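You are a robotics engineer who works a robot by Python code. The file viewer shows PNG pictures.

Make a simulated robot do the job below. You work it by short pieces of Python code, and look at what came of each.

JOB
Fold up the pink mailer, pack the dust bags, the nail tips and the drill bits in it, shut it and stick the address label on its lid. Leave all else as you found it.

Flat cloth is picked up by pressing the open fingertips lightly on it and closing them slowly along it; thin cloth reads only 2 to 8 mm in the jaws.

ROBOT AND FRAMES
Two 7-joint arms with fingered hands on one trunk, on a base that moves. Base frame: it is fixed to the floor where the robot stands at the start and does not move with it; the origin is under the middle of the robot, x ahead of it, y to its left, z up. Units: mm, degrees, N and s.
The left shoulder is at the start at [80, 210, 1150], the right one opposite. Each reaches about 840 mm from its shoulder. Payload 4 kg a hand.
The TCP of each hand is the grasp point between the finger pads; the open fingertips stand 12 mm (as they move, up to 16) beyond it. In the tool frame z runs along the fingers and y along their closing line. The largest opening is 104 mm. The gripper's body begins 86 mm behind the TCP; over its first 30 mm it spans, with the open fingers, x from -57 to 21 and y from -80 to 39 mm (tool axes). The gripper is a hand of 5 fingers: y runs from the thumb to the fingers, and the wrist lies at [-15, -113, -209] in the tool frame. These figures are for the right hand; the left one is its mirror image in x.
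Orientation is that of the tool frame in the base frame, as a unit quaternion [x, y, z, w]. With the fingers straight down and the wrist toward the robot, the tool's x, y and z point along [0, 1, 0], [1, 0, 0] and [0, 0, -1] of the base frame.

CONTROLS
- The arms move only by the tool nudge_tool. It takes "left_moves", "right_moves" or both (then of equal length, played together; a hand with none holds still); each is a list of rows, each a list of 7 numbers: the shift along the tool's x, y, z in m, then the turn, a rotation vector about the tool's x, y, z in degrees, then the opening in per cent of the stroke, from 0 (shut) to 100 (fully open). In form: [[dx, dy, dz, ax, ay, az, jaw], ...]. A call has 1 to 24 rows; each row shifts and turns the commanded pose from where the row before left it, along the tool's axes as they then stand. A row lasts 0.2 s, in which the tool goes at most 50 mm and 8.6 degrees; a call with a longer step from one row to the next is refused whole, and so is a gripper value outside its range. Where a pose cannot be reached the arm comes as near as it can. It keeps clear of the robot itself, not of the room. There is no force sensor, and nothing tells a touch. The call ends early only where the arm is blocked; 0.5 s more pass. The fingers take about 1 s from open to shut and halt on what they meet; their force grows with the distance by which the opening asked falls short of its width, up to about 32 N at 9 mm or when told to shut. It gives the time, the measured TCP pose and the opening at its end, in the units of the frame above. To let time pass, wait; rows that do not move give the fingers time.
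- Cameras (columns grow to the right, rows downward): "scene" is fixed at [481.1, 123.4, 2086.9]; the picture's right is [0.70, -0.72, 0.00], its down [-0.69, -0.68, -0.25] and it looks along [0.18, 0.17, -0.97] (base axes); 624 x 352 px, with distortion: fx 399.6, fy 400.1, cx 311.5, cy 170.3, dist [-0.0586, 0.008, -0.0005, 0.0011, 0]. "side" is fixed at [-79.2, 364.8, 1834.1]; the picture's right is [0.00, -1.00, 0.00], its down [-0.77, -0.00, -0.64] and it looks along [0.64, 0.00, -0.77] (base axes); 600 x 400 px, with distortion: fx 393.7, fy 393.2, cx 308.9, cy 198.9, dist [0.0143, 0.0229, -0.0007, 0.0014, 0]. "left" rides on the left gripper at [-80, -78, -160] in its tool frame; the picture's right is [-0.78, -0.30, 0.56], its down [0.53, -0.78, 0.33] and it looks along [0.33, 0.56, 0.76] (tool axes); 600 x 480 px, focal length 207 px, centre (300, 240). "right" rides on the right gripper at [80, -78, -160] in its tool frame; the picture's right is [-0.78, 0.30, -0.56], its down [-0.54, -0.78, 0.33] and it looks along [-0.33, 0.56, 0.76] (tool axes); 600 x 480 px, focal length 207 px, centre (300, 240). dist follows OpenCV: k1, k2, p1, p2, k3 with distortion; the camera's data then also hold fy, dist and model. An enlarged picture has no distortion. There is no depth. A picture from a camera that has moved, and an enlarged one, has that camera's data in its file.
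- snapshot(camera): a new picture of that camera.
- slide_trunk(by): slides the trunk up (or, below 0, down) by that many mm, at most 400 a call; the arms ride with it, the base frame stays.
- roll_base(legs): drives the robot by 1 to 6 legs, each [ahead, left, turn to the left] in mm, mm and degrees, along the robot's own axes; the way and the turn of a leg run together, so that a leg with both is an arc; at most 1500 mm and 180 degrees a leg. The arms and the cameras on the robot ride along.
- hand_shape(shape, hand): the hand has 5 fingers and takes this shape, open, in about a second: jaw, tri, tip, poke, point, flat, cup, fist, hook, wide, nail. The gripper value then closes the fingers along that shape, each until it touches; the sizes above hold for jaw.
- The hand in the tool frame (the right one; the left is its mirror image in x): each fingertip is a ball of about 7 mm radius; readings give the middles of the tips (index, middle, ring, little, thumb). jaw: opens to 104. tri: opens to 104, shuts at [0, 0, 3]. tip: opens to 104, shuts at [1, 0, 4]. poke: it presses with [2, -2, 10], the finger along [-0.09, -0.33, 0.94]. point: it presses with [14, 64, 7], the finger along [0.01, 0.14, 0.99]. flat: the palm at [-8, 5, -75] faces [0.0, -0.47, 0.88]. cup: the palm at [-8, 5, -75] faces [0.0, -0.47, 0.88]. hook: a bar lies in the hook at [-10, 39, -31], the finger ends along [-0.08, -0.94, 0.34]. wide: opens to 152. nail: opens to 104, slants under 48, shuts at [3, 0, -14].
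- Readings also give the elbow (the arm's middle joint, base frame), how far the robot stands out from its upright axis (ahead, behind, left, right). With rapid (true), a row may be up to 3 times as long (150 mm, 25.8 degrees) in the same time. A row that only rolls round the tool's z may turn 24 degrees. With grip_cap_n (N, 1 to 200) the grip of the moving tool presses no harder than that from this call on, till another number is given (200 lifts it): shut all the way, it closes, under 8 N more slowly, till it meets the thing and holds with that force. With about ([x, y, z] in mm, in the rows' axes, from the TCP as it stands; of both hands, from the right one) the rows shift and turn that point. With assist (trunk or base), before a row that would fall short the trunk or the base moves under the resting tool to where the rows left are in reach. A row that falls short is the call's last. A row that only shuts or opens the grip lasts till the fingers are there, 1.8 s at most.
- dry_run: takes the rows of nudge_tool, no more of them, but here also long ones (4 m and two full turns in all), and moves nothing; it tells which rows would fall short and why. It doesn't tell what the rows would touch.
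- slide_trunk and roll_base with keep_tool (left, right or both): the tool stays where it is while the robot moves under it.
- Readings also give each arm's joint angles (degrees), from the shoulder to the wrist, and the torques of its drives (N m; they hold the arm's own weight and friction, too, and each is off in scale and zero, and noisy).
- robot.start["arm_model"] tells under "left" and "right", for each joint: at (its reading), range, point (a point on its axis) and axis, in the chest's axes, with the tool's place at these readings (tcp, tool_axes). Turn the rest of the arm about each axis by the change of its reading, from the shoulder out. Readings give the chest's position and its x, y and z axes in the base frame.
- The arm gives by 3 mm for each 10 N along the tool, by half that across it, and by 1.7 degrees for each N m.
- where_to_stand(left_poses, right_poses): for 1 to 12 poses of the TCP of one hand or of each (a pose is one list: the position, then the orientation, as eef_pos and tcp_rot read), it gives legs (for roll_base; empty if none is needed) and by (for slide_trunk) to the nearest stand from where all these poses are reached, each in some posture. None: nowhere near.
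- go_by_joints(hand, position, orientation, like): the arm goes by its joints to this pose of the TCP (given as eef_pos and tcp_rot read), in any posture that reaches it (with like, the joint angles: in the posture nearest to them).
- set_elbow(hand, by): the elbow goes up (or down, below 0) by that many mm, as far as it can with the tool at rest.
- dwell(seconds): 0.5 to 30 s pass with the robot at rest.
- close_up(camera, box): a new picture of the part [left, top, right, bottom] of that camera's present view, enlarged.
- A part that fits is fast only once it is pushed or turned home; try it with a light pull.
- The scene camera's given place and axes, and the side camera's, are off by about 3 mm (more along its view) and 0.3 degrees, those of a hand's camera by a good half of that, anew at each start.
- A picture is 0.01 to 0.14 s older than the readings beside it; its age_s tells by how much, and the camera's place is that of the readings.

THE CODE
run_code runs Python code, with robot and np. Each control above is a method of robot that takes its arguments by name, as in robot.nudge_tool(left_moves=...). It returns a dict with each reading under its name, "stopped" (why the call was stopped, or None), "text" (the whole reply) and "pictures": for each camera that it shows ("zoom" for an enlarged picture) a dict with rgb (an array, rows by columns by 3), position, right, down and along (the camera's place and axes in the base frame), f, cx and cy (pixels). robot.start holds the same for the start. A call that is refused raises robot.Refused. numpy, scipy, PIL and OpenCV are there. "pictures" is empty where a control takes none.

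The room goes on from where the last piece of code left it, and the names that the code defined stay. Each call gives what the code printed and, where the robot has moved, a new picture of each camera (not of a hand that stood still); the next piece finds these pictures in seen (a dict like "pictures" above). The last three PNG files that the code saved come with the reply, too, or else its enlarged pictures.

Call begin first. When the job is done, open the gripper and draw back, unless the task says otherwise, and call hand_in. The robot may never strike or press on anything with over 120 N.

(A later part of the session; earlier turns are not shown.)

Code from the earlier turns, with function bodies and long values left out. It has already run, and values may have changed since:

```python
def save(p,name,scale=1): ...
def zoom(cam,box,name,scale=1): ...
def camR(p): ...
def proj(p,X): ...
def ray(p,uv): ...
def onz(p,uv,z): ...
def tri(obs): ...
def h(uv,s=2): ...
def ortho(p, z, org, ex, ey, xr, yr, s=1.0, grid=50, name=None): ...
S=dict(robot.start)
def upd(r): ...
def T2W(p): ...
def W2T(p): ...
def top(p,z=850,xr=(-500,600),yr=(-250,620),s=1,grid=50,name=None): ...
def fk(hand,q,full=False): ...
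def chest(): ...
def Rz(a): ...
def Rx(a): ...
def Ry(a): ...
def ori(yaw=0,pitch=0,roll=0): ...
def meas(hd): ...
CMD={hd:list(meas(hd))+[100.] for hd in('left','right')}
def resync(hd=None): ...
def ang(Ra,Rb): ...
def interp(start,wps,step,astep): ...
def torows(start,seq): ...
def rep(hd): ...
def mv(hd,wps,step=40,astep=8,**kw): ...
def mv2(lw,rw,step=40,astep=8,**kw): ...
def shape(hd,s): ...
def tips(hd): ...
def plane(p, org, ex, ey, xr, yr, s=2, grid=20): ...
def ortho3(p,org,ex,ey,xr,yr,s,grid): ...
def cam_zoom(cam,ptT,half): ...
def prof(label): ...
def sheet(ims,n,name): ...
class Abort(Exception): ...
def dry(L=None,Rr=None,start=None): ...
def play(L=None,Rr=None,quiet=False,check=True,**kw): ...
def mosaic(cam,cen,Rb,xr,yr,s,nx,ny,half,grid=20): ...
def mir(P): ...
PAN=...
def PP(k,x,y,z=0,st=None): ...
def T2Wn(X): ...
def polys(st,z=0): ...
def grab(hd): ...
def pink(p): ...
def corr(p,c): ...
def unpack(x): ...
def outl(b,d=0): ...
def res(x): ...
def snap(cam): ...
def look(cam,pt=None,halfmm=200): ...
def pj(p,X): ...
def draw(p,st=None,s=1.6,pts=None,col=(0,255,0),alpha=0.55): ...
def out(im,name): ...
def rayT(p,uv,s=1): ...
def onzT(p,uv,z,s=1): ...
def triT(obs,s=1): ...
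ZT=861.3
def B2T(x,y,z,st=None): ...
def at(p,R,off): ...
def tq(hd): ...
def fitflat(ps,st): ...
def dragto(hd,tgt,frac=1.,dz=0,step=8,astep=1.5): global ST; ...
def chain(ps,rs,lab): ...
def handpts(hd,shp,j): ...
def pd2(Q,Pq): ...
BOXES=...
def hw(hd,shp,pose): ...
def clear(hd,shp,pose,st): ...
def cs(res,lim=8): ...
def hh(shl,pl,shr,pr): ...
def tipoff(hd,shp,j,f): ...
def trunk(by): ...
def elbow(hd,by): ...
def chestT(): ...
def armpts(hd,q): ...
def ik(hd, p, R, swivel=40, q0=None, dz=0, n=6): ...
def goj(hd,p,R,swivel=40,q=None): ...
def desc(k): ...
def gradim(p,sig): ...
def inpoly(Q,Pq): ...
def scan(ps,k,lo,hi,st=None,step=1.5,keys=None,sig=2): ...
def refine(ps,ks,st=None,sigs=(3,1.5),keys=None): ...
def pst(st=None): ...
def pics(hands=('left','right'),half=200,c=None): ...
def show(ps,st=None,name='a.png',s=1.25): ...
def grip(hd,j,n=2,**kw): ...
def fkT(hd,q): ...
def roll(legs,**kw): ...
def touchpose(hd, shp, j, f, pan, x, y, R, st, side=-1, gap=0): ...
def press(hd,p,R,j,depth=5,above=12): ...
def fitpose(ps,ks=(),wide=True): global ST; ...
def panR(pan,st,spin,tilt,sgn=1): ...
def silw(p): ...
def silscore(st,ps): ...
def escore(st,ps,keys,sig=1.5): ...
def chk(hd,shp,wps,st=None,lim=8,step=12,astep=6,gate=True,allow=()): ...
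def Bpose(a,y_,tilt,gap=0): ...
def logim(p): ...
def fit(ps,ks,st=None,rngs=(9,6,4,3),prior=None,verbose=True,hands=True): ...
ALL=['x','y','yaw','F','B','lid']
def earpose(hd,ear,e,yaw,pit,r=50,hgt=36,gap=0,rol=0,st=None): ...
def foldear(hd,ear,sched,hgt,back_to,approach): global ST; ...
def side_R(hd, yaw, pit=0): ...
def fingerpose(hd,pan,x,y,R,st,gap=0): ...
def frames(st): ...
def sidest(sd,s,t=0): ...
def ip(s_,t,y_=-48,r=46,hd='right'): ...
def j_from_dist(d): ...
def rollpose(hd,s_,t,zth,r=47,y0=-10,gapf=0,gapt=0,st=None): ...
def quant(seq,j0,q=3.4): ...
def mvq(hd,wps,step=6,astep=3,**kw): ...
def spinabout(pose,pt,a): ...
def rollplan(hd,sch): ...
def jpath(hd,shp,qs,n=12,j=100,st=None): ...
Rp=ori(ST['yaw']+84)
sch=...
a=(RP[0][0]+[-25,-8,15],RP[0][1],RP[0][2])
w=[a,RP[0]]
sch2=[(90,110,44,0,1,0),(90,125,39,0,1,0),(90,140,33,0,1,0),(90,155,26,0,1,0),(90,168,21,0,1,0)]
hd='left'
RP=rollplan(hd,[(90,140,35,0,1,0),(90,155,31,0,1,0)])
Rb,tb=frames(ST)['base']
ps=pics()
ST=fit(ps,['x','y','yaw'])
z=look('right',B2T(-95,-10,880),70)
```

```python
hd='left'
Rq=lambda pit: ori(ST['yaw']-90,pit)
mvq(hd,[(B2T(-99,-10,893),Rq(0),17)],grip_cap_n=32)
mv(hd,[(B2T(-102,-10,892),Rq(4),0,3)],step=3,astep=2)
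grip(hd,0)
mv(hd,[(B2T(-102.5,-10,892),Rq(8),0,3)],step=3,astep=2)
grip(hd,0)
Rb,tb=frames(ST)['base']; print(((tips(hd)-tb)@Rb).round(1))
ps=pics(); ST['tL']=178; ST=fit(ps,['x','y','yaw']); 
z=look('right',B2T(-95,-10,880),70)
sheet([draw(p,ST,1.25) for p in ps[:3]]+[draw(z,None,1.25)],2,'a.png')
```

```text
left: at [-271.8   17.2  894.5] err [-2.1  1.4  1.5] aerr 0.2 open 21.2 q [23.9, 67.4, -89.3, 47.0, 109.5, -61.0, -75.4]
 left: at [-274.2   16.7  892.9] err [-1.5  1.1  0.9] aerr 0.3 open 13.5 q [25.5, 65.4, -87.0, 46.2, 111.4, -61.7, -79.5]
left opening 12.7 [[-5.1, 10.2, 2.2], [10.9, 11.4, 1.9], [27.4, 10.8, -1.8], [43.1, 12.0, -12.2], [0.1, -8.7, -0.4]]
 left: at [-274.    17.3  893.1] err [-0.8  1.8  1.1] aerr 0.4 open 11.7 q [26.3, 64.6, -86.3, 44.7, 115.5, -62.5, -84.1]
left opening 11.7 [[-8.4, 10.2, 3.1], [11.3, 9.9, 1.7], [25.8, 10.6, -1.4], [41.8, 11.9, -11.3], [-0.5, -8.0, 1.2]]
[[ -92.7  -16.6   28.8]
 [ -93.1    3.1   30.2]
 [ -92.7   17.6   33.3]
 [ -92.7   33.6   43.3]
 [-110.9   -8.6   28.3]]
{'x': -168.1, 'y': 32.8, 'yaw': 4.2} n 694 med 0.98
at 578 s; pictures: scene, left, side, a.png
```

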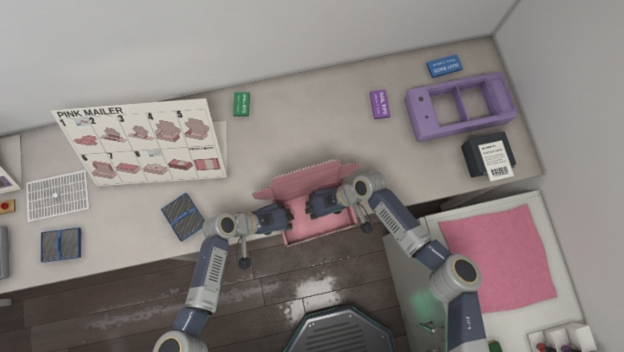

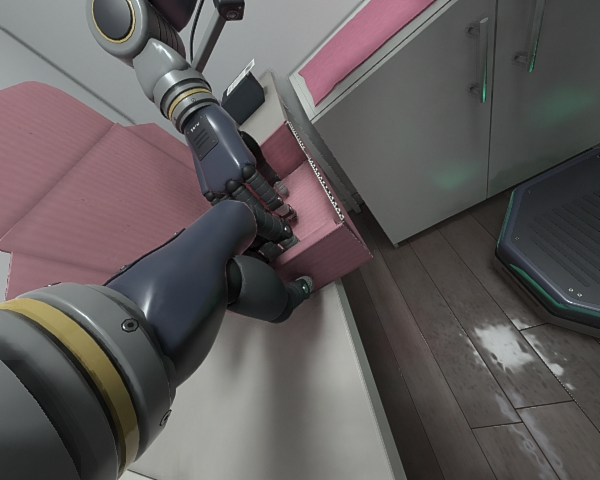

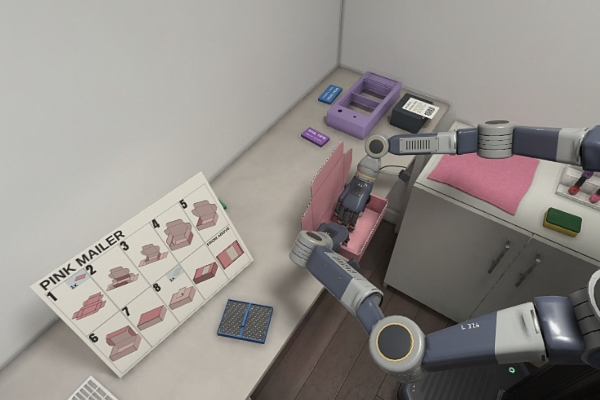

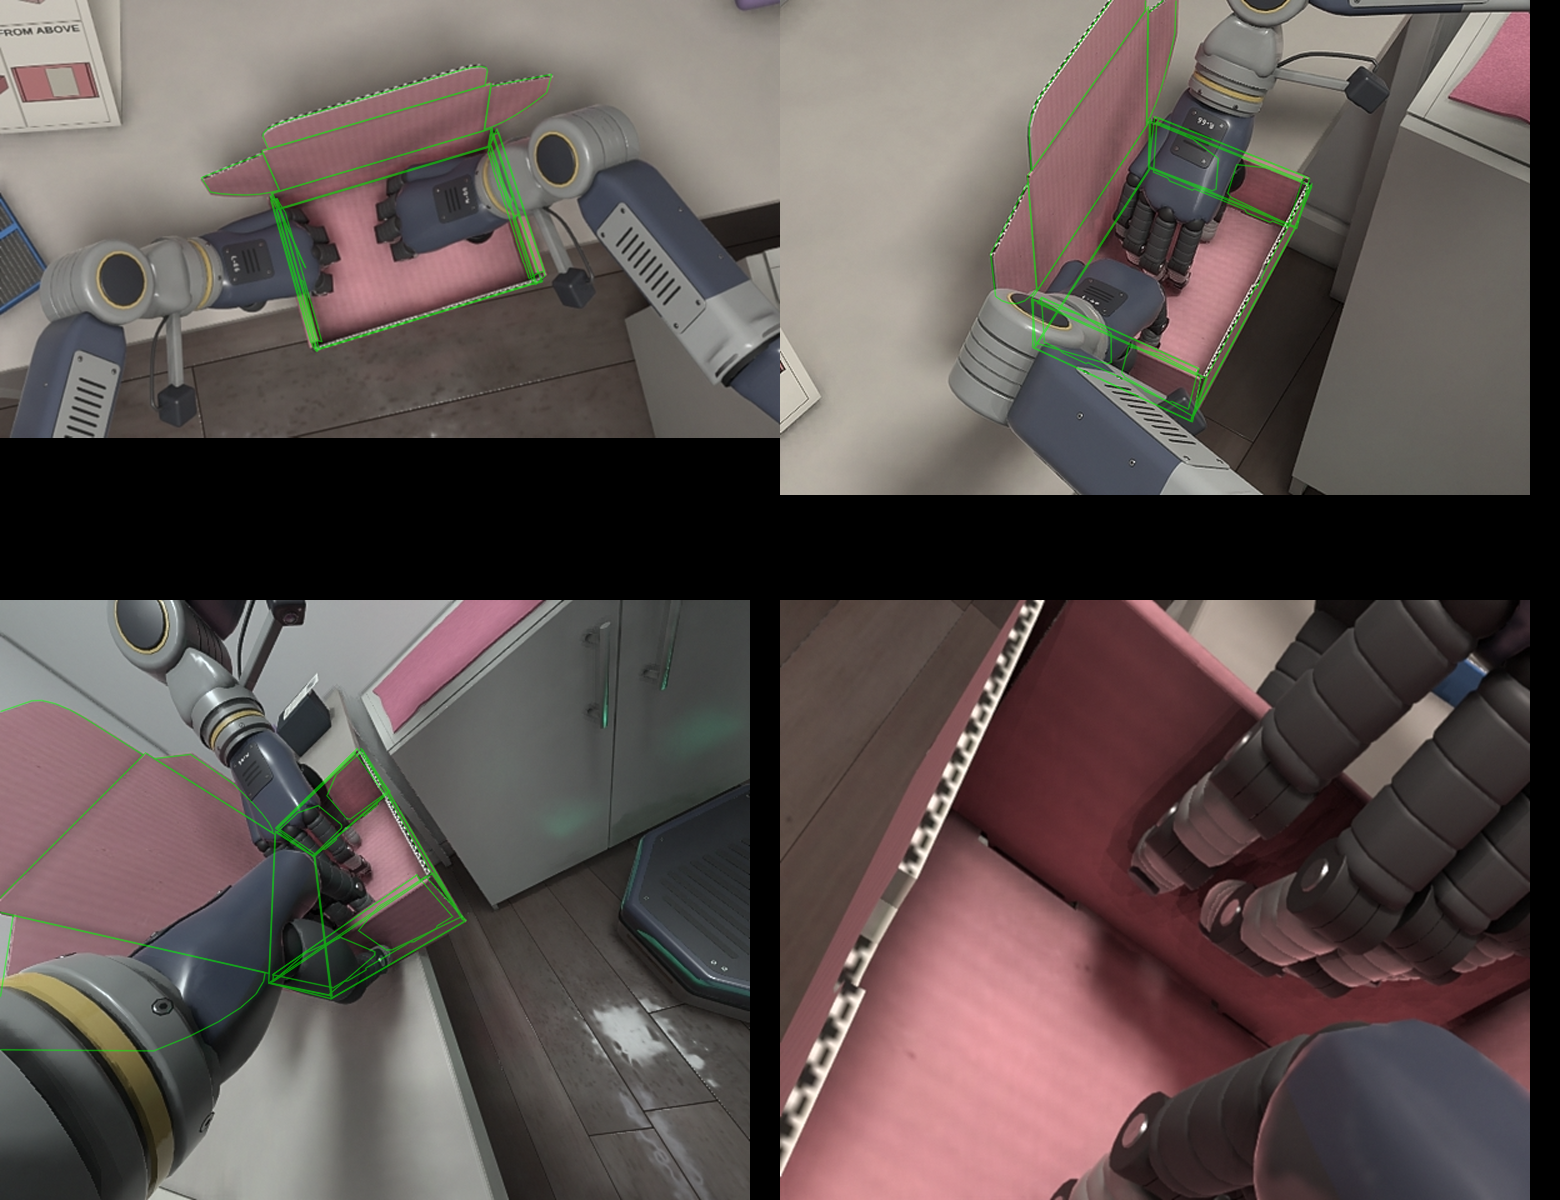

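```python
hd='left'
p,R,j=CMD[hd]
mv(hd,[(p+[0,0,-1],Rq(3),0),(p+[-0.5,0,-2.5],Rq(0),0,2)],step=3,astep=2)
grip(hd,0)
grip(hd,36,3)
ps=pics(); ST['tL']=180; ST['sL']=88.5; ST=fit(ps,['x','y','yaw']); 
z=look('right',B2T(-95,-10,880),70)
z2=look('left',B2T(95,-10,880),70)
sheet([draw(p,ST,1.25) for p in ps[:2]]+[draw(z2,None,1.25),draw(z,None,1.25)],2,'a.png')
```

```text
left: at [-273.    16.1  893.4] err [0.7 0.6 3.9] aerr 0.3 open 11.9 q [24.2, 67.6, -89.9, 46.8, 110.7, -61.1, -76.2]
left opening 11.6 [[-6.4, 8.6, 1.5], [11.3, 10.4, 1.8], [26.3, 10.3, -1.9], [42.2, 9.5, -12.6], [-0.9, -8.8, 1.4]]
left opening 38.2 [[-6.3, 25.7, 3.5], [11.3, 25.7, 4.6], [26.3, 25.4, -0.7], [42.4, 28.7, -12.8], [-0.1, -27.2, 3.4]]
{'x': -168.5, 'y': 32.5, 'yaw': 4.3} n 657 med 0.69
at 583 s; pictures: scene, right, left, side, a.png
```

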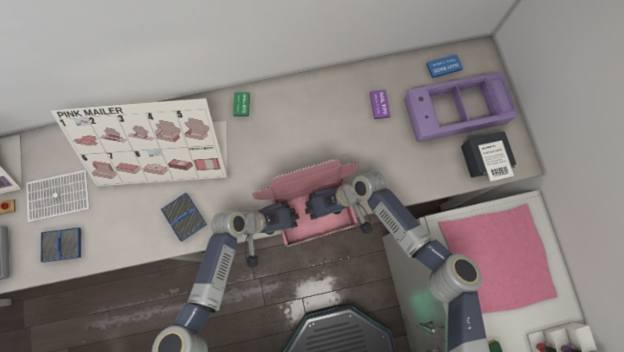

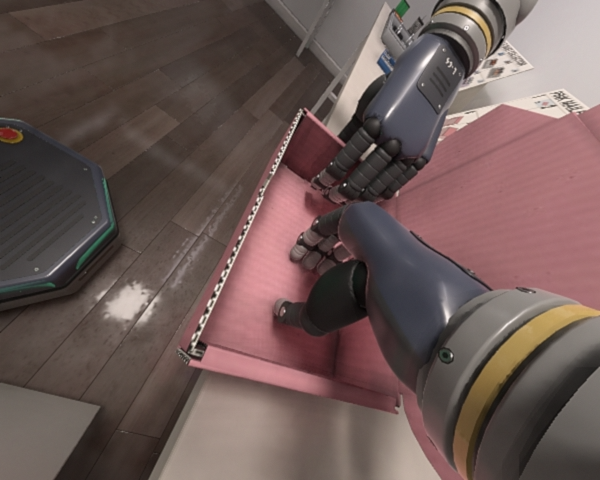

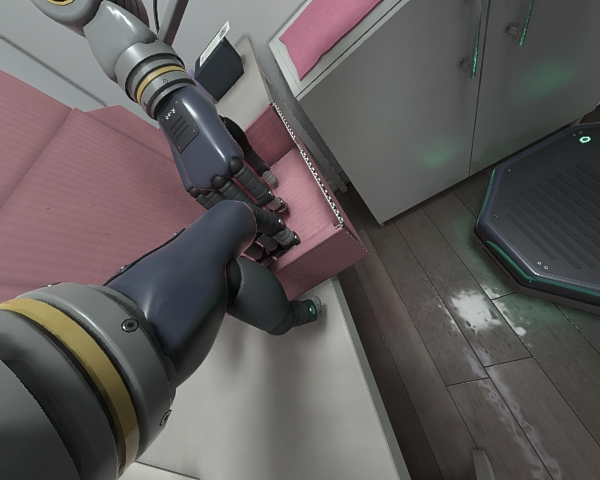

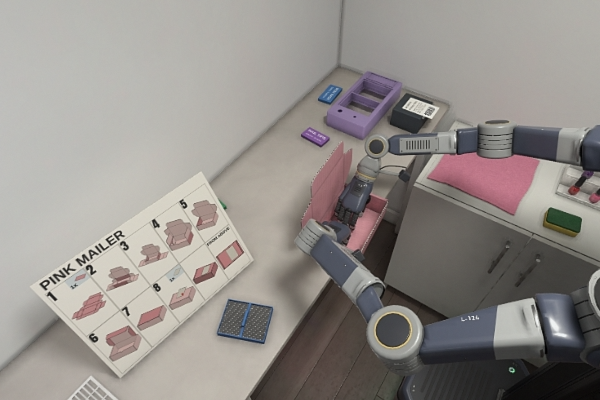

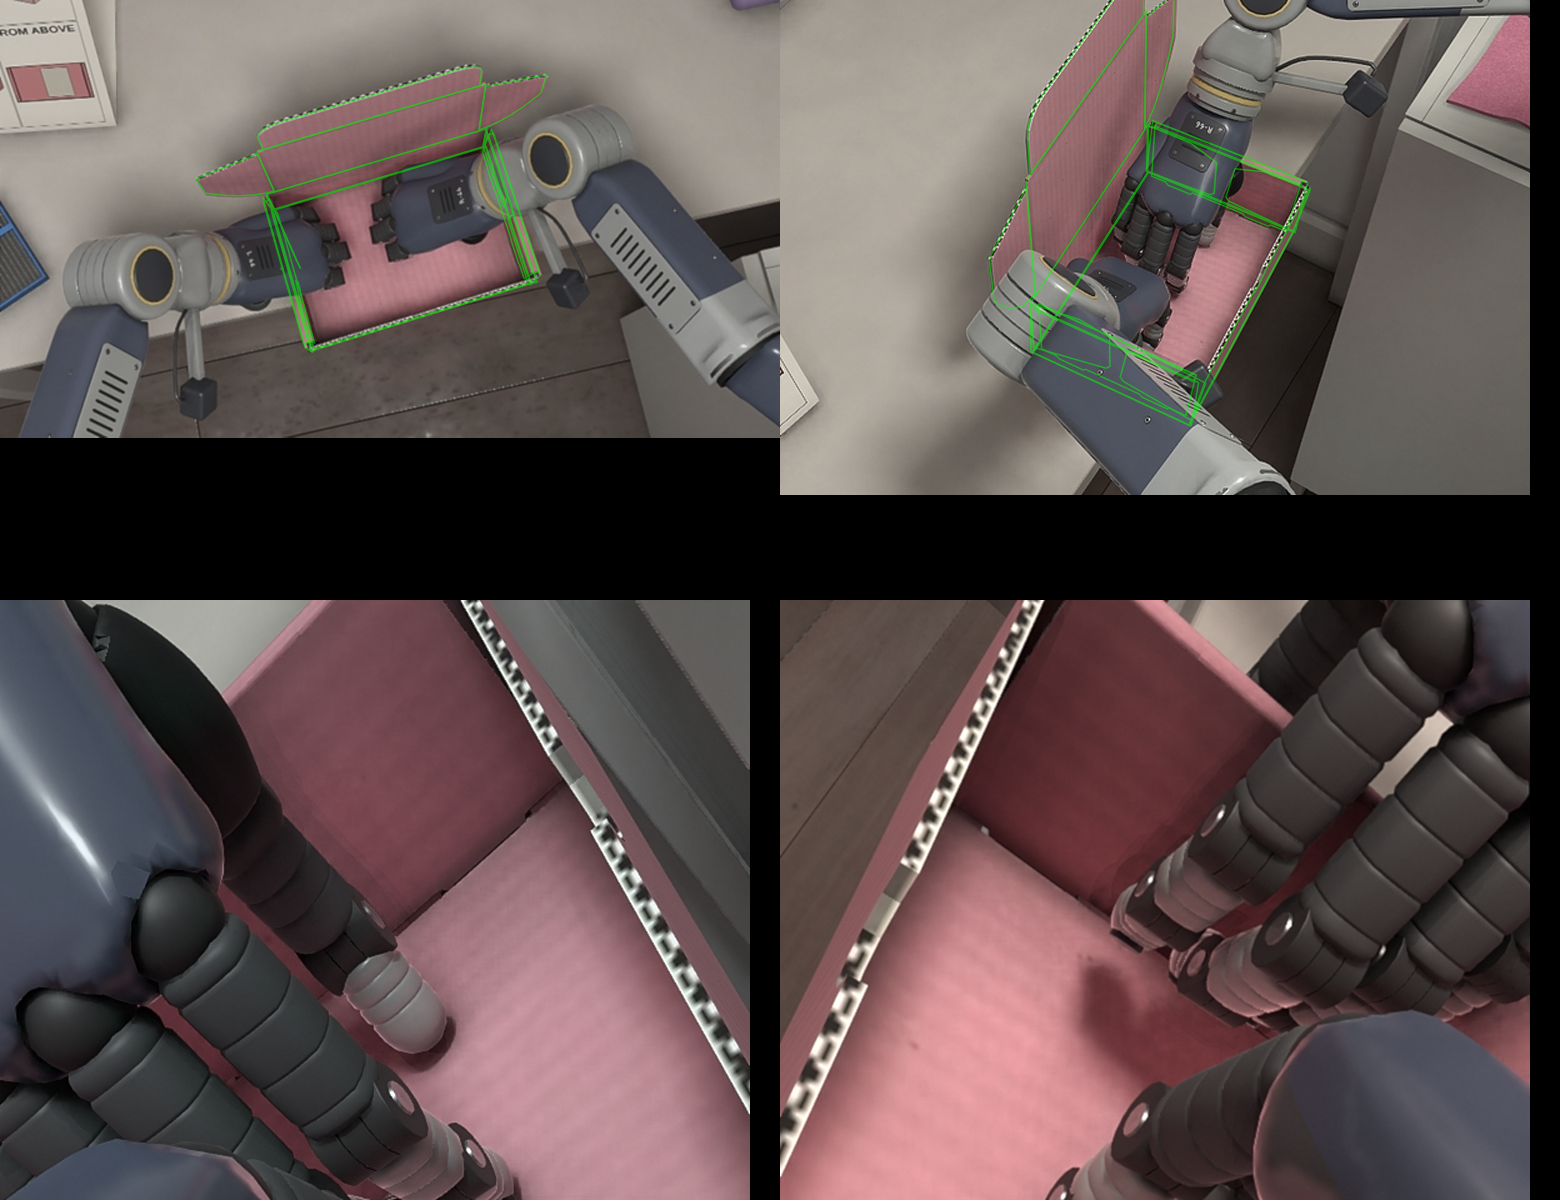

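```python
ST.update(eFL=90,eBL=90)
mv('right',[(B2T(40,-4,890),Rp,38)],step=7)
mv('right',[(B2T(60,-20,1000),Rp,38)],step=25)
hd='left'
mv(hd,[(B2T(-104.5,-10,903),Rq(0),36)],step=6)
grip(hd,0,2,grip_cap_n=12)
dragto(hd,dict(x=-170,y=92,yaw=0),step=10)
grip(hd,36,2,grip_cap_n=200)
p,R,j=CMD[hd]
mv(hd,[(p+[0,0,40],R,j),(p+[-10,-15,105],R,j)],step=20)
ps=pics(); ST=fit(ps,ALL); show(ps,ST)
```

```text
right: at [-128.3   31.3  891.3] err [ 0.1 -0.2  1.3] aerr 0.3 open 37.8 q [15.5, 63.0, -72.5, 39.0, 96.6, -67.8, -77.9]
 right: at [-106.3   16.5 1001.6] err [ 0.9 -0.6  1.6] aerr 0.3 open 37.4 q [25.2, 71.1, -72.9, 56.5, 97.8, -75.8, -64.9]
 left: at [-271.6   16.2  902.1] err [ 0.4  1.5 -0.9] aerr 0.3 open 38.2 q [25.2, 68.3, -89.8, 49.1, 109.9, -61.2, -74.3]
left opening 4.8 [[-6.2, 8.0, 4.1], [11.4, 7.3, 3.8], [27.0, 6.5, -1.2], [43.7, 4.4, -12.9], [-0.9, -12.0, 3.2]]
 left: at [-272.6   81.1  903.6] err [ 1.9 -0.9  0.6] aerr 0.4 open 3.7 q [1.9, 72.4, -79.4, 5.5, 116.2, -74.4, -97.6]
expected [-170.   92.] 0.0 [0.13, 14.51, 1.22, 1.83, 0.59, -0.05, -0.03] [[-6.2, 8.0, 4.1], [11.4, 7.3, 3.8], [27.0, 6.3, -0.2], [41.6, 5.0, -12.3], [-0.9, -12.0, 3.2]]
left opening 35.2 [[-5.8, 24.8, 3.7], [10.8, 25.1, 4.3], [27.9, 25.5, -0.1], [42.6, 28.2, -11.9], [-0.2, -27.4, 3.4]]
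 left: at [-285.7   68.2 1007.5] err [-1.2  1.2 -0.5] aerr 0.2 open 35.4 q [17.2, 80.5, -83.9, 34.0, 115.8, -76.4, -79.9]
{'x': -171.5, 'y': 102.7, 'yaw': 5.1, 'F': 84.7, 'B': 88.4, 'lid': -1.8} n 899 med 0.75
at 596 s; pictures: scene, right, left, side, a.png
```

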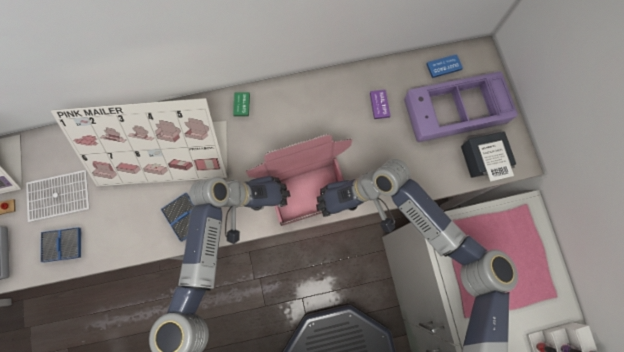

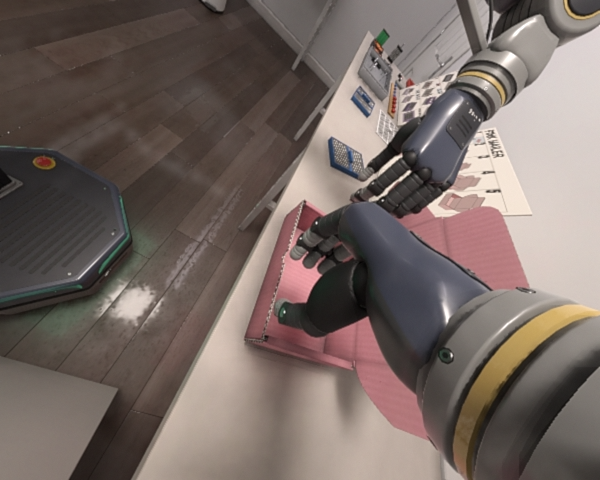

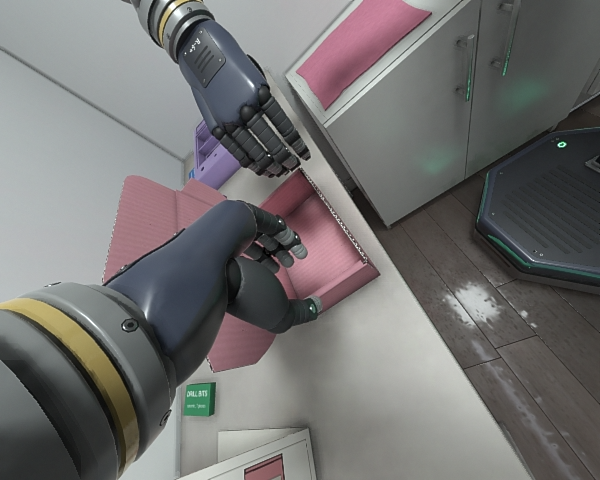

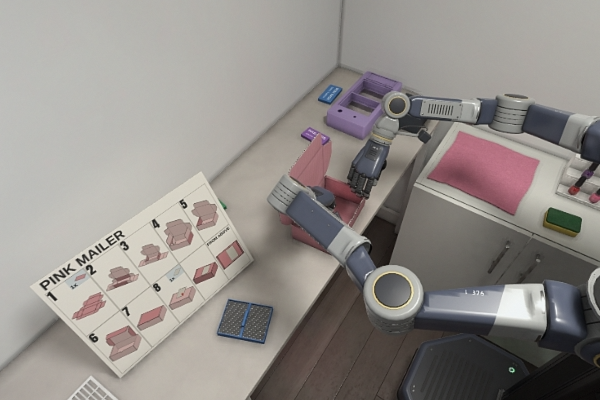

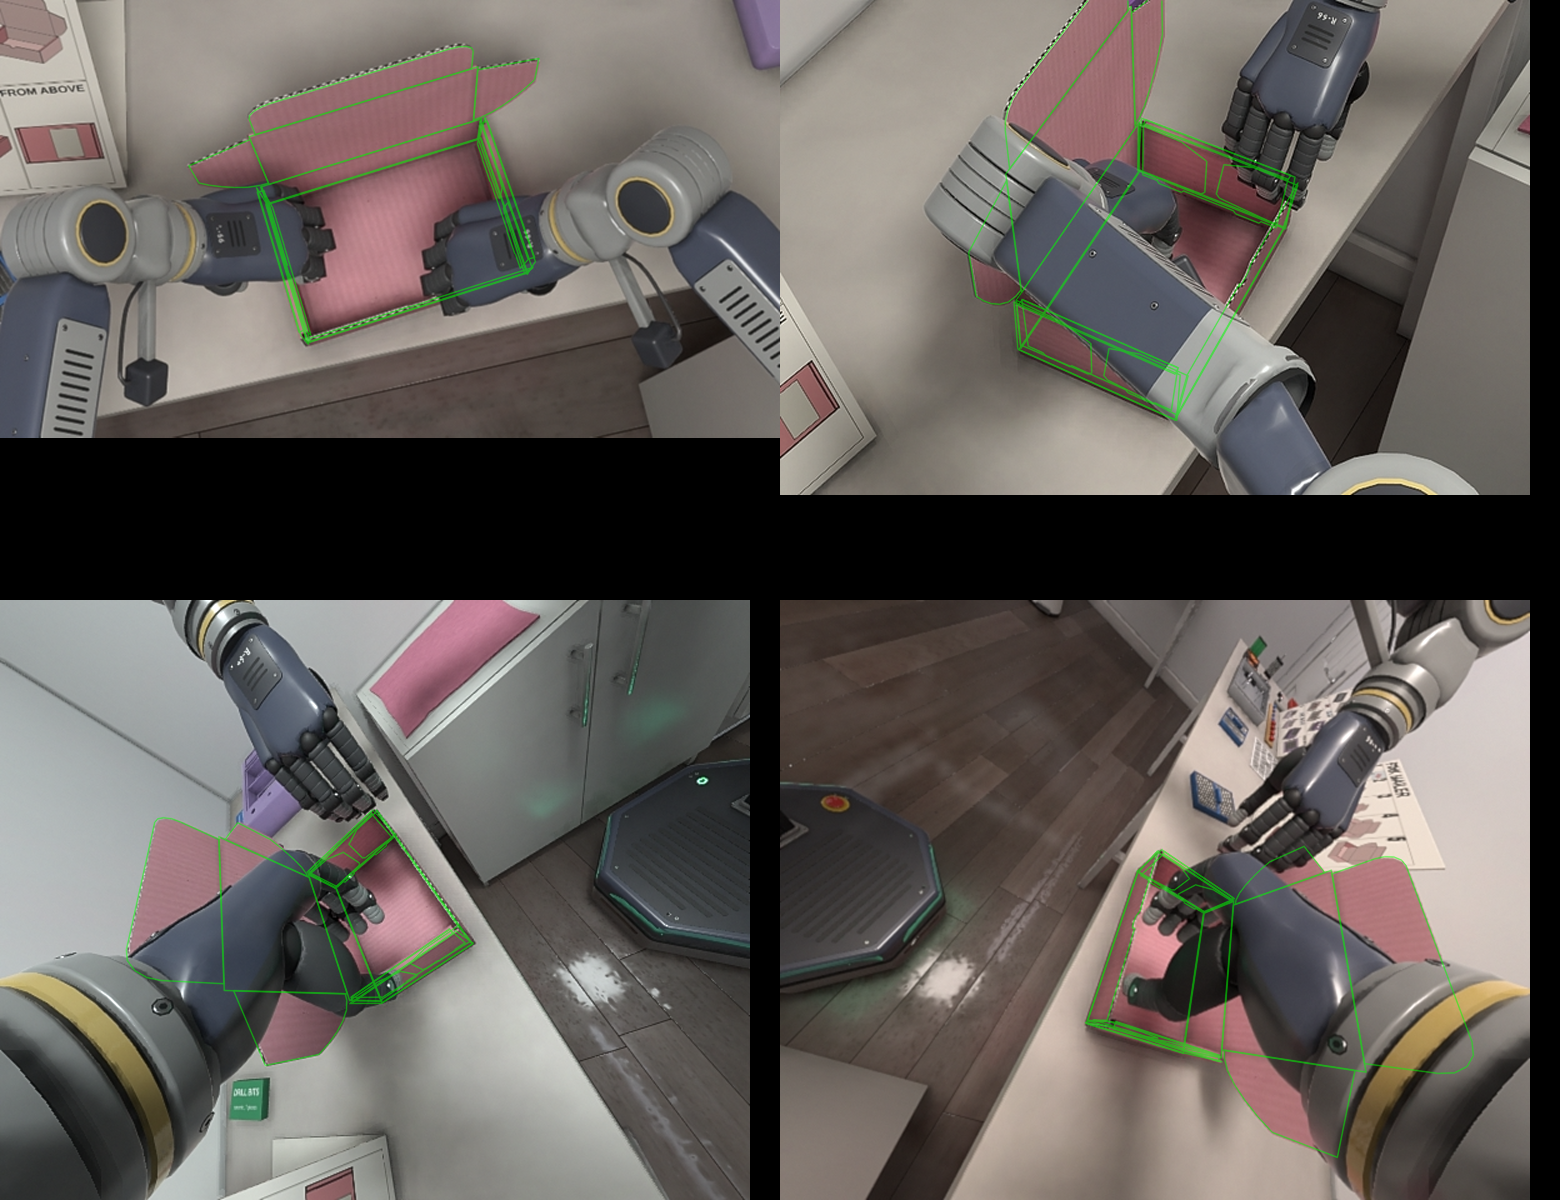

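```python
IT={'drill':(-323,445,870),'tips':(120,343,870),'bags':(377,432,870)}
Z={}
ims=[]
for k,c in IT.items():
    for cam in ('scene','side'):
        Z[k,cam]=look(cam,np.array(c,float),80); ims.append(draw(Z[k,cam],None,1.25))
sheet(ims,2,'a.png')
print([i.shape for i in ims])
print({k:v for k,v in S.items() if k not in('pictures','text')})
```

```text
[(438, 780, 3), (495, 750, 3), (438, 780, 3), (495, 750, 3), (438, 780, 3), (495, 750, 3)]
{'stopped': None, 'clock': 595.6, 'left_eef_pos': [528.3, 333.5, 1007.5], 'left_tcp_rot': [0.88, 0.475, 0.0, -0.002], 'left_opening': 35.4, 'left_shape': 'jaw', 'left_fingertips': [[-5.8, 24.8, 3.7], [10.8, 25.1, 4.3], [27.9, 25.5, -0.1], [42.6, 28.2, -11.9], [-0.2, -27.4, 3.4]], 'left_joint angles': [17.2, 80.5, -83.9, 34.0, 115.8, -76.4, -79.9], 'left_joint torques': [-0.97, 13.86, 3.87, 1.03, 0.67, 0.03, -0.12], 'left_elbow': [200.0, 221.9, 1237.9], 'right_eef_pos': [649.9, 192.1, 1002.0], 'right_tcp_rot': [-0.474, 0.881, -0.001, 0.0], 'right_opening': 37.4, 'right_shape': 'jaw', 'right_fingertips': [[5.3, 27.2, 4.1], [-11.1, 26.4, 2.4], [-26.6, 26.7, 0.0], [-41.9, 29.2, -12.2], [0.7, -26.9, 3.3]], 'right_joint angles': [25.2, 71.0, -72.9, 56.5, 97.8, -75.8, -64.9], 'right_joint torques': [0.03, 13.29, 3.96, 3.17, 0.81, 0.26, -0.05], 'right_elbow': [739.8, -159.3, 1189.4], 'trunk travel left (down, up)': [-666.0, 174.0], 'robot x, y, heading': [271.3, -248.2, 57.2], 'stands out': [688.0, 270.0, 379.0, 422.0], 'chest position': [275.0, -242.9, 1291.5], 'chest axes': [[0.5416, 0.8406, -0.0036], [-0.8406, 0.5416, 0.0], [0.0019, 0.003, 1.0]], 'arm_model': {'left': {'at': [41.75, 44.37, -7.66, 106.43, 28.31, -115.08, -14.4], 'range': [[-107.0, 107.0], [-66.0, 124.0], [-147.0, 147.0], [2.0, 147.0], [-164.0, 164.0], [-115.0, 115.0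], [-172.0, 172.0]], 'point': [[76.8, 208.7, 70.5], [77.0, 208.8, 0.5], [124.1, 250.8, -63.6], [221.8, 341.3, -227.3], [250.7, 351.8, -134.1], [340.9, 397.6, 43.0], [383.2, 397.6, -12.7]], 'axis': [[-0.0026, -0.0011, 1.0], [0.6659, -0.746, 0.0009], [-0.5236, -0.4665, 0.7129], [0.5891, -0.8027, -0.0926], [-0.4422, -0.2244, -0.8684], [0.1979, -0.9687, 0.1495], [-0.6049, -0.0007, 0.7963]], 'slides': [False, False, False, False, False, False, False], 'tcp': [455.2, 382.7, -165.8], 'tool_axes': [[0.0, 1.0, 0.0009], [1.0, 0.0, 0.0039], [0.0039, 0.0009, -1.0]]}, 'right': {'at': [-26.28, 53.41, 11.1, 100.62, -20.88, -115.1, 1.26], 'range': [[-107.0, 107.0], [-66.0, 124.0], [-147.0, 147.0], [2.0, 147.0], [-164.0, 164.0], [-115.0, 115.0], [-172.0, 172.0]], 'point': [[76.8, -211.3, 70.1], [77.0, -211.2, 0.1], [141.9, -179.2, -53.4], [281.3, -106.1, -193.9], [309.4, -111.6, -100.1], [404.1, -107.8, 80.6], [446.5, -107.7, 24.8]], 'axis': [[0.0026, 0.0011, -1.0], [0.4428, -0.8966, 0.0002], [0.7215, 0.3562, -0.5938], [0.3321, -0.9305, -0.1546], [0.4642, 0.0185, 0.8855], [0.0177, -0.9998, 0.0116], [0.6049, 0.0014, -0.7963]], 'slides': [False, False, False, False, False, False, False], 'tcp': [518.4, -92.5, -128.2], 'tool_axes': [[-0.0002, 1.0, 0.0016], [1.0, 0.0002, 0.0039], [0.0039, 0.0016, -1.0]]}}, "right joints allow a turn about the tool's z of": [210.0, -50.0], 'right hand out of reach, approached as far as the arm can': "row 13 (row 13: the arm would meet the robot's body; short by 11.0 mm and 1.0 degrees)", "left joints allow a turn about the tool's z of": [10.0, -190.0]}
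at 596 s; pictures: a.png
```

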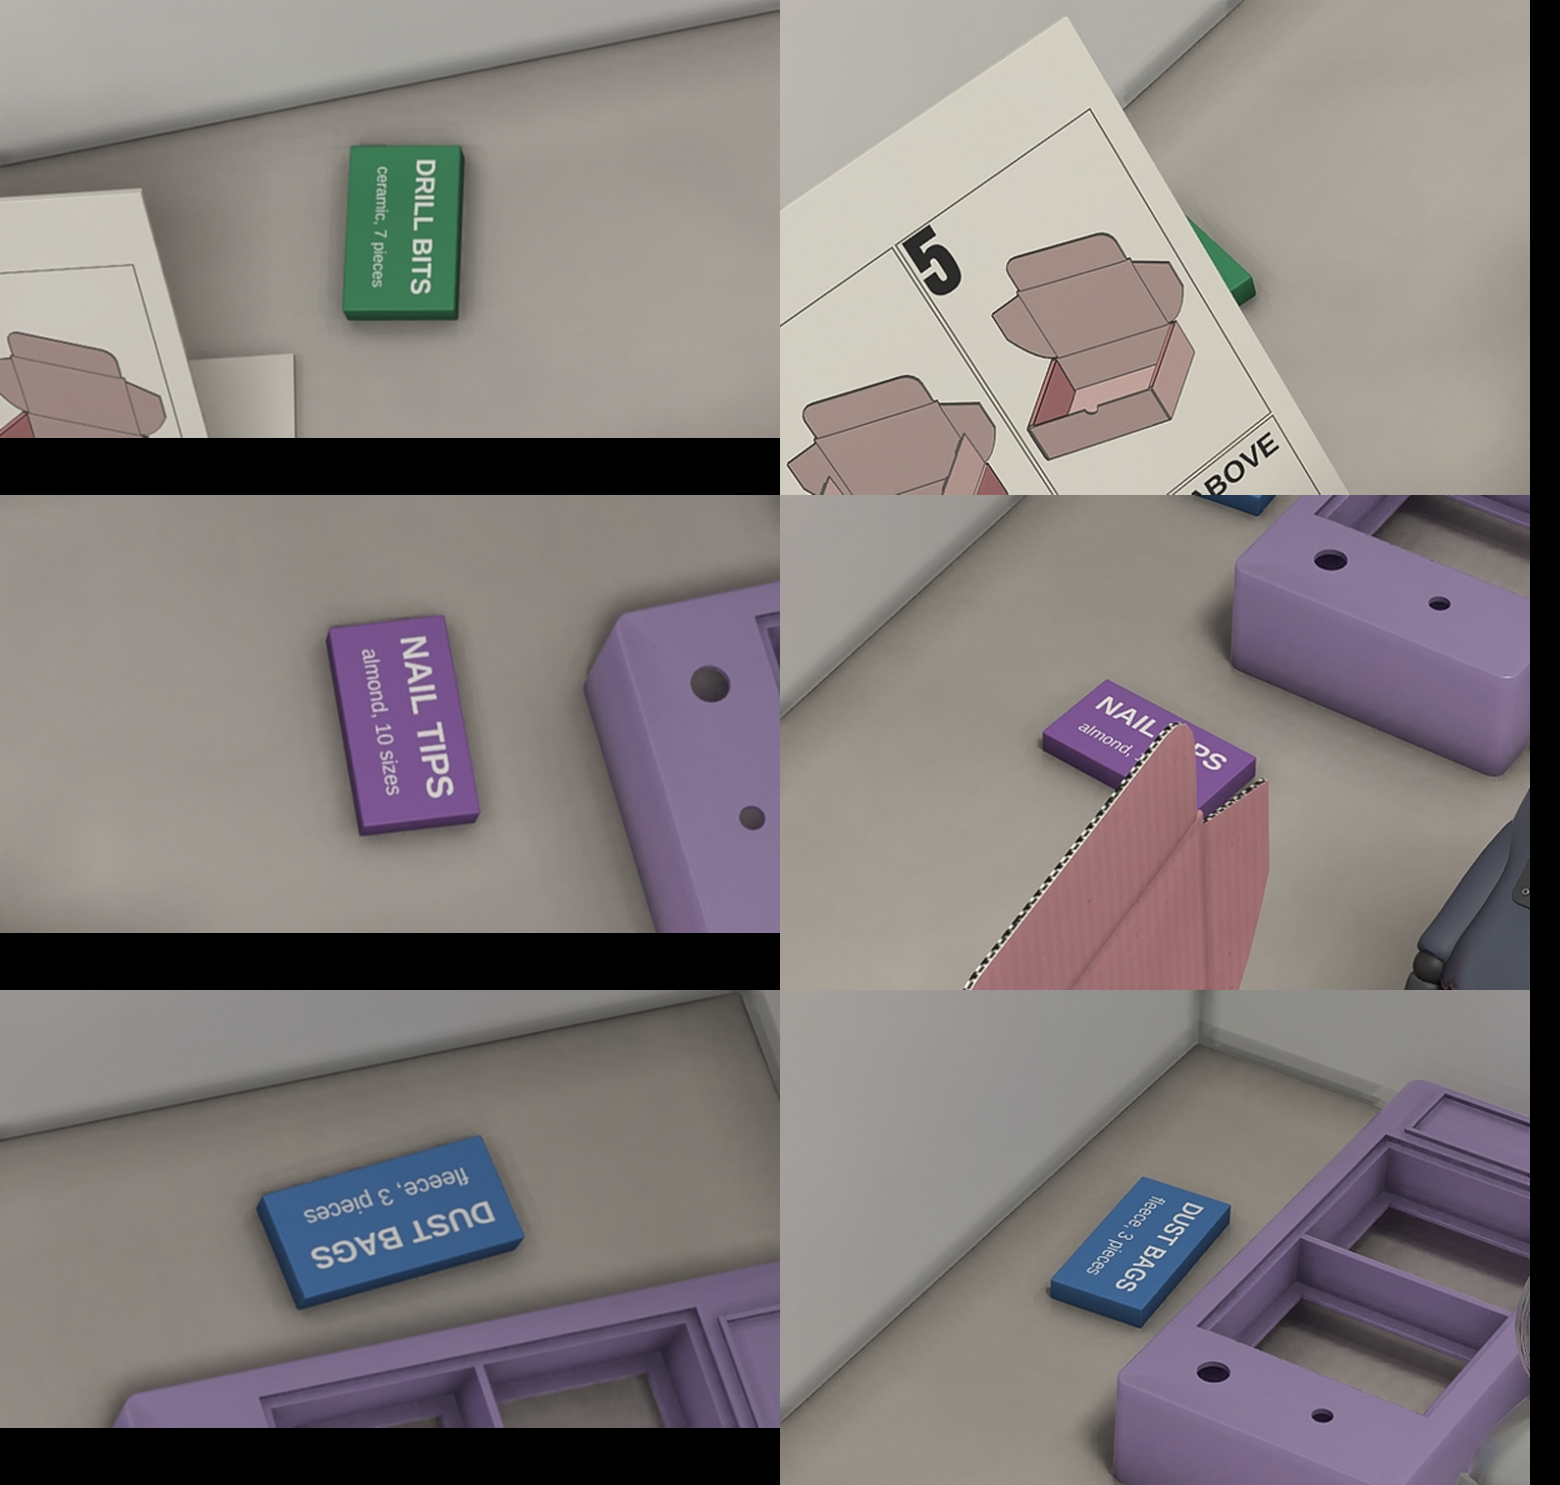

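```python
s=1.25
def tr(k,a,b): 
    X,e=triT([(Z[k,'scene'],a),(Z[k,'side'],b)],s); print(k,X.round(1),np.round(e,1)); return X
for a,b in [((330,133),(263,238)),((444,120),(327,185)),((479,318),(476,264))]: tr('tips',a,b)
for a,b in [((264,204),(271,297)),((481,146),(364,187)),((524,245),(451,213)),((303,305),(361,321))]: tr('bags',a,b)
tr('drill',(458,310),(476,280))
print('housing hole',tr('tips',(710,188),(551,65)),tr('tips',(752,323),(660,108)))
for k,pts,zt in [('tips',[(330,133),(444,120),(479,318),(362,333)],877),('bags',[(264,204),(481,146),(524,245),(303,305)],877),('drill',[(350,146),(460,146),(458,310),(343,310)],875)]:
    P=np.array([onzT(Z[k,'scene'],p,zt,s) for p in pts]); print(k,P.round(1).tolist(),P.mean(0).round(1),[round(np.linalg.norm(P[i]-P[i-1]),1) for i in range(4)],[round(np.degrees(np.arctan2(*(P[i]-P[i-1])[1::-1])),1) for i in range(4)])
print('housing rear edge',onzT(Z['bags','scene'],(130,405),940,s),onzT(Z['bags','scene'],(778,272),940,s))
print('wall',onzT(Z['bags','scene'],(0,150),ZT,s),onzT(Z['bags','scene'],(738,3),ZT,s),onzT(Z['drill','scene'],(400,85),ZT,s))
print('stand',onzT(Z['drill','scene'],(294,354),ZT,s),onzT(Z['drill','scene'],(295,436),ZT,s)); print(tr('drill',(141,189),(286,16)))
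```

```text
tips [101.6 389.5 870.8] [0.2 0.2]
tips [152.4 384.4 871.3] [0.1 0.1]
tips [142.5 290.4 871.3] [0. 0.]
bags [322.4 455.4 863.6] [1. 1.]
bags [426.7 458.5 872.6] [0.2 0.2]
bags [429.4 403.9 874.6] [0.3 0.3]
bags [321.6 397.8 871.6] [0.9 0.9]
drill [-305.1  397.2  868. ] [0.6 0.6]
tips [238.  307.2 923.5] [0.2 0.2]
tips [237.5 244.9 924. ] [0. 0.]
housing hole [238.  307.2 923.5] [237.5 244.9 924. ]
tips [[100.0, 387.1, 877.0], [150.6, 382.1, 877.0], [140.9, 288.5, 877.0], [89.6, 292.9, 877.0]] [120.3 337.6 877. ] [np.float64(94.8), np.float64(50.9), np.float64(94.1), np.float64(51.5)] [np.float64(83.7), np.float64(-5.6), np.float64(-96.0), np.float64(175.1)]
bags [[316.4, 449.9, 877.0], [424.3, 456.5, 877.0], [428.1, 403.1, 877.0], [319.1, 396.3, 877.0]] [372.  426.5 877. ] [np.float64(53.7), np.float64(108.1), np.float64(53.5), np.float64(109.2)] [np.float64(92.8), np.float64(3.5), np.float64(-86.0), np.float64(-176.4)]
drill [[-337.9, 483.0, 875.0], [-289.7, 472.1, 875.0], [-304.8, 394.8, 875.0], [-354.5, 406.0, 875.0]] [-321.7  439.   875. ] [np.float64(78.8), np.float64(49.4), np.float64(78.8), np.float64(50.9)] [np.float64(77.9), np.float64(-12.7), np.float64(-101.0), np.float64(167.3)]
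housing rear edge [204.3 339.5 940. ] [499.4 338.2 940. ]
wall [209.2 512.4 861.3] [576.8 510.4 861.3] [-311.9  514.8  861.3]
stand [-381.   396.1  861.3] [-387.   357.9  861.3]
drill [-387.1  356.2 1122.9] [0.6 0.6]
[-387.1  356.2 1122.9]
at 596 s; pictures: none, as the robot has not moved
```

```python
BOXES['housing']=((200,188,ZT),(540,352,930))
BOXES['sheet']=((-900,205,ZT),(-385,400,1125))
BOXES['plate']=((-900,300,ZT),(-380,398,ZT+5))
ITM={'bags':dict(c=np.array([373.5,428.5]),yaw=3.5,w=54,l=109,h=13),'tips':dict(c=np.array([121.5,339.5]),yaw=84.3,w=51,l=94,h=11),'drill':dict(c=np.array([-322.,440.5]),yaw=78,w=50,l=79,h=10)}
print(chestT())
def armclear(pts,st=None):
    X=np.vstack([np.linspace(pts[0],pts[1],10),np.linspace(pts[1],pts[2],12)]); r_=np.r_[np.full(10,60.),np.full(12,52.)]
    Fm=frames(st or ST); res={}
    for k,v in PAN.items():
        Q=(X-Fm[k][1])@Fm[k][0]; d=np.hypot(pd2(Q[:,:2],np.array(v[3])),Q[:,2])-r_; res[k]=(d.min(),'arm')
    for k,(lo,hi) in BOXES.items():
        d=np.linalg.norm(np.maximum(np.maximum(np.array(lo)-X,X-np.array(hi)),0),axis=1)-r_; res[k]=(d.min(),'arm')
    return res
def trial(hd,p,R,base,z,sw=50,q0=None):
    c,C=chestT(); b0=W2T([*S['robot x, y, heading'][:2],0]); d=np.array([base[0]-b0[0],base[1]-b0[1],z-c[2]])
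    q,e,s=ik(hd,np.array(p)-d,R,sw,q0=q0); pts=armpts(hd,q)+d
    print(base,z,'q',q.round(),'e',round(e,1),'sw',round(s),'elb',pts[1].round(),cs(armclear(pts),60)); return q
for k,it in ITM.items():
    pose=(np.r_[it['c'],ZT+12.5],ori(it['yaw']),68); print(k,cs(clear('right','jaw',pose,ST),40))
    for base in ([(-170,-220),(-170,-180)] if k!='drill' else [(-170,-180),(-250,-180),(-330,-180)]):
        for z in (1220,1290):
            trial('right',pose[0],pose[1],base,z,60)
```

```text
(array([-182. , -552.8, 1291.5]), array([[-0., -1., -0.],
       [ 1., -0.,  0.],
       [-0.,  0.,  1.]]))
bags table:2(middle) wall:14(middle) housing:23(thumb)
(-170, -220) 1220 q [ 45.  73. -62.  15.  85. -52. -46.] e 0.0 sw 60 elb [ 254.   54. 1123.] 
(-170, -220) 1290 q [ 41.  68. -61.   6.  91. -43. -56.] e 8.6 sw 60 elb [ 234.   62. 1170.] 
(-170, -180) 1220 q [ 58.  68. -65.  35.  79. -54. -37.] e 0.0 sw 60 elb [ 282.   38. 1098.] 
(-170, -180) 1290 q [ 52.  64. -64.  22.  85. -47. -48.] e 0.0 sw 60 elb [ 260.   56. 1150.] 
tips table:2(middle) housing:25(thumb)
(-170, -220) 1220 q [ 45.  65. -68.  47.  94. -86. -88.] e 0.0 sw 60 elb [ 243.   42. 1085.] 
(-170, -220) 1290 q [ 41.  60. -68.  37.  93. -81. -97.] e 0.0 sw 60 elb [ 222.   47. 1133.] 
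(-170, -180) 1220 q [ 54.  62. -72.  60.  93. -86. -84.] e 0.0 sw 60 elb [ 262.   44. 1071.] 
(-170, -180) 1290 q [ 52.  56. -73.  52.  91. -80. -92.] e 0.0 sw 60 elb [ 245.   45. 1118.] 
drill table:2(middle) wall:11(little) sheet:35(index)
(-170, -180) 1220 q [-22.  75. -61.   6.  93. -57. -63.] e 0.6 sw 60 elb [ -54.  177. 1134.] tuck:-21(arm) lid:19(arm) dR:26(arm) wall:30(arm)
(-170, -180) 1290 q [-22.  68. -61.   6.  95. -48. -68.] e 13.6 sw 60 elb [ -50.  165. 1170.] tuck:-5(arm) lid:44(arm) wall:50(arm) dR:51(arm)
(-250, -180) 1220 q [ -4.  69. -64.  30.  88. -61. -57.] e 0.0 sw 60 elb [ -40.  183. 1104.] tuck:-17(arm) lid:-0(arm) dR:2(arm) wall:29(arm)
(-250, -180) 1290 q [-11.  66. -63.  14.  94. -55. -70.] e 0.0 sw 60 elb [ -73.  174. 1159.] tuck:-14(arm) wall:29(arm) lid:39(arm) dR:47(arm)
(-330, -180) 1220 q [  9.  67. -66.  40.  89. -65. -60.] e 0.0 sw 60 elb [ -58.  171. 1093.] tuck:-36(arm) lid:-19(arm) dR:-12(arm) wall:29(arm)
(-330, -180) 1290 q [  5.  62. -66.  28.  92. -59. -70.] e 0.0 sw 60 elb [ -82.  165. 1144.] tuck:-31(arm) lid:25(arm) wall:29(arm) dR:33(arm)
at 596 s; pictures: none, as the robot has not moved
```

```python
it=ITM['drill']
def campos(hd,pose): return pose[0]+pose[1]@[-80 if hd=='left' else 80,-78,-160]
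for ro in (-12,12):
    pose=(np.r_[it['c'],ZT+13.5],ori(it['yaw'],0,ro),68); print(ro,cs(clear('left','jaw',pose,ST),40),'cam',campos('left',pose).round(),'wrist',(pose[0]+pose[1]@[15,-113,-209]).round())
    for base in [(-170,-200),(-250,-200),(-330,-200)]:
        for z in (1290,):
            trial('left',pose[0],pose[1],base,z,60,q0=[0,60,-60,40,70,-80,60])
print('right, elbow high')
pose=(np.r_[it['c'],ZT+13.5],ori(it['yaw'],0,-8),68); print('wrist',(pose[0]+pose[1]@[-15,-113,-209]).round())
for base in [(-170,-180),(-250,-180)]:
    for sw in (100,130): trial('right',pose[0],pose[1],base,1290,sw)
print('park')
for p,R in [((-700,20,1040),ori(30)),((-620,-330,930),ori(60)),((-640,-100,1040),ori(40))]:
    trial('left',np.array(p,float),R,(-170,-190),1250,40)
```

```text
-12 sheet:0(little) table:1(ring) plate:10(little) wall:21(cam) cam [-236.  468. 1048.] wrist [-224.  360. 1076.]
(-170, -200) 1290 q [  3.  58. -70.  42.  16. -86. 124.] e 0.0 sw 60 elb [-412.  131. 1125.] sheet:-25(arm) tuck:31(arm) dL:35(arm) lid:40(arm)
(-250, -200) 1290 q [-14.  62. -65.  27.  18. -85. 127.] e 0.0 sw 60 elb [-418.  140. 1142.] sheet:-31(arm) tuck:37(arm) dL:47(arm) lid:49(arm)
(-330, -200) 1290 q [-31.  68. -61.   6.  20. -78. 128.] e 8.9 sw 60 elb [-415.  127. 1168.] sheet:-20(arm) tuck:33(arm) lid:52(arm) dL:54(arm)
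12 wall:-22(cam) table:2(index) sheet:10(little) plate:24(ring) cam [-223.  533. 1015.] wrist [-205.  445. 1082.]
(-170, -200) 1290 q [-15.  69. -61.   6.  24. -85. 100.] e 16.4 sw 60 elb [-328.  154. 1173.] tuck:15(arm) sheet:30(arm) wall:40(arm) lid:55(arm)
(-250, -200) 1290 q [-22.  70. -60.   6.  26. -85. 106.] e 32.2 sw 60 elb [-375.  147. 1176.] sheet:1(arm) tuck:38(arm)
(-330, -200) 1290 q [-28.  70. -60.   6.  28. -84. 111.] e 52.9 sw 59 elb [-425.  137. 1179.] sheet:-17(arm) tuck:59(arm)
right, elbow high
wrist [-214.  403. 1084.]
(-170, -180) 1290 q [ -23.   71. -101.    8.  131.  -42.  -69.] e 0.0 sw 100 elb [ -52.  174. 1193.] tuck:12(arm) wall:57(arm)
(-170, -180) 1290 q [ -23.   72. -128.    8.  160.  -41.  -71.] e 0.0 sw 127 elb [ -62.  176. 1210.] tuck:22(arm) wall:57(arm)
(-250, -180) 1290 q [  -3.   72. -106.   32.  125.  -38.  -64.] e 0.0 sw 100 elb [ -35.  193. 1203.] tuck:29(arm) wall:57(arm)
(-250, -180) 1290 q [  -6.   79. -131.   32.  160.  -33.  -75.] e 0.0 sw 128 elb [ -59.  202. 1245.] tuck:54(arm) wall:57(arm)
park
(-170, -190) 1250 q [  27.   81.   85.  117.  -48. -111. -104.] e 0.2 sw -80 elb [-496.  165. 1202.] sheet:27(arm)
(-170, -190) 1250 q [   2.  -24.  143.  102.   55. -108.  -63.] e 0.0 sw -15 elb [-363. -215.  970.] 
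(-170, -190) 1250 q [  49.   96.   93.  130.  -68. -111. -135.] e 0.1 sw 97 elb [-592.  102. 1284.]
at 596 s; pictures: none, as the robot has not moved
```

```python
roll([[130,0,0]],keep_tool='both'); rep('left'); rep('right')
hd='left'
Rq=lambda pit,dy=0: ori(ST['yaw']-90+dy,pit)
w=[(B2T(-104.5,-10,1000),Rq(0,-4),36),(B2T(-104.5,-10,903),Rq(0,-4),36)]
chk(hd,'jaw',w,lim=12)
mv(hd,w,step=20)
grip(hd,0,2,grip_cap_n=12)
ps=pics(); ST=fit(ps,['x','y','yaw'])
dragto(hd,dict(x=-290,y=92,yaw=0),step=12)
ps=pics(); ST=fit(ps,['x','y','yaw']); show(ps,ST)
```

```text
base [-182.7 -427.8    0. ] 0.20000000000000284
 left: at [-285.4   67.8 1008.2] err [0. 0. 0.] aerr 0.0 open 35.4 q [40.9, 77.9, -90.5, 80.0, 108.8, -65.5, -58.7]
 right: at [-106.6   15.8 1002.7] err [0. 0. 0.] aerr 0.0 open 37.4 q [44.6, 63.3, -81.0, 93.5, 89.7, -73.3, -46.4]
left path clear: 
 left: at [-274.6   83.6  902.5] err [ 0.1  0.1 -0.5] aerr 0.3 open 35.4 q [35.6, 67.0, -95.1, 67.8, 104.7, -58.4, -67.6]
left opening 1.2 [[-4.7, 9.8, 3.6], [10.8, 9.1, 4.6], [26.8, 7.0, -0.4], [41.9, 6.6, -11.9], [-0.1, -9.7, 4.6]]
{'x': -170.5, 'y': 107.6, 'yaw': 7.7} n 821 med 0.67
 left: at [-395.9   81.5  901.7] err [ 0.6 -0.5 -1.3] aerr 0.1 open 1.9 q [45.3, 67.5, -92.3, 59.0, 109.8, -73.8, -91.0]
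expected [-290.   92.] 0.0 [0.38, 10.55, 3.78, 1.79, 0.39, -0.21, -0.08] [[-5.8, 10.1, 5.3], [10.8, 9.1, 4.6], [26.9, 5.9, 0.5], [41.9, 6.6, -11.9], [-0.4, -10.1, 2.7]]
{'x': -290.1, 'y': 97.3, 'yaw': 2.1} n 943 med 0.78
at 606 s; pictures: scene, left, side, a.png
```

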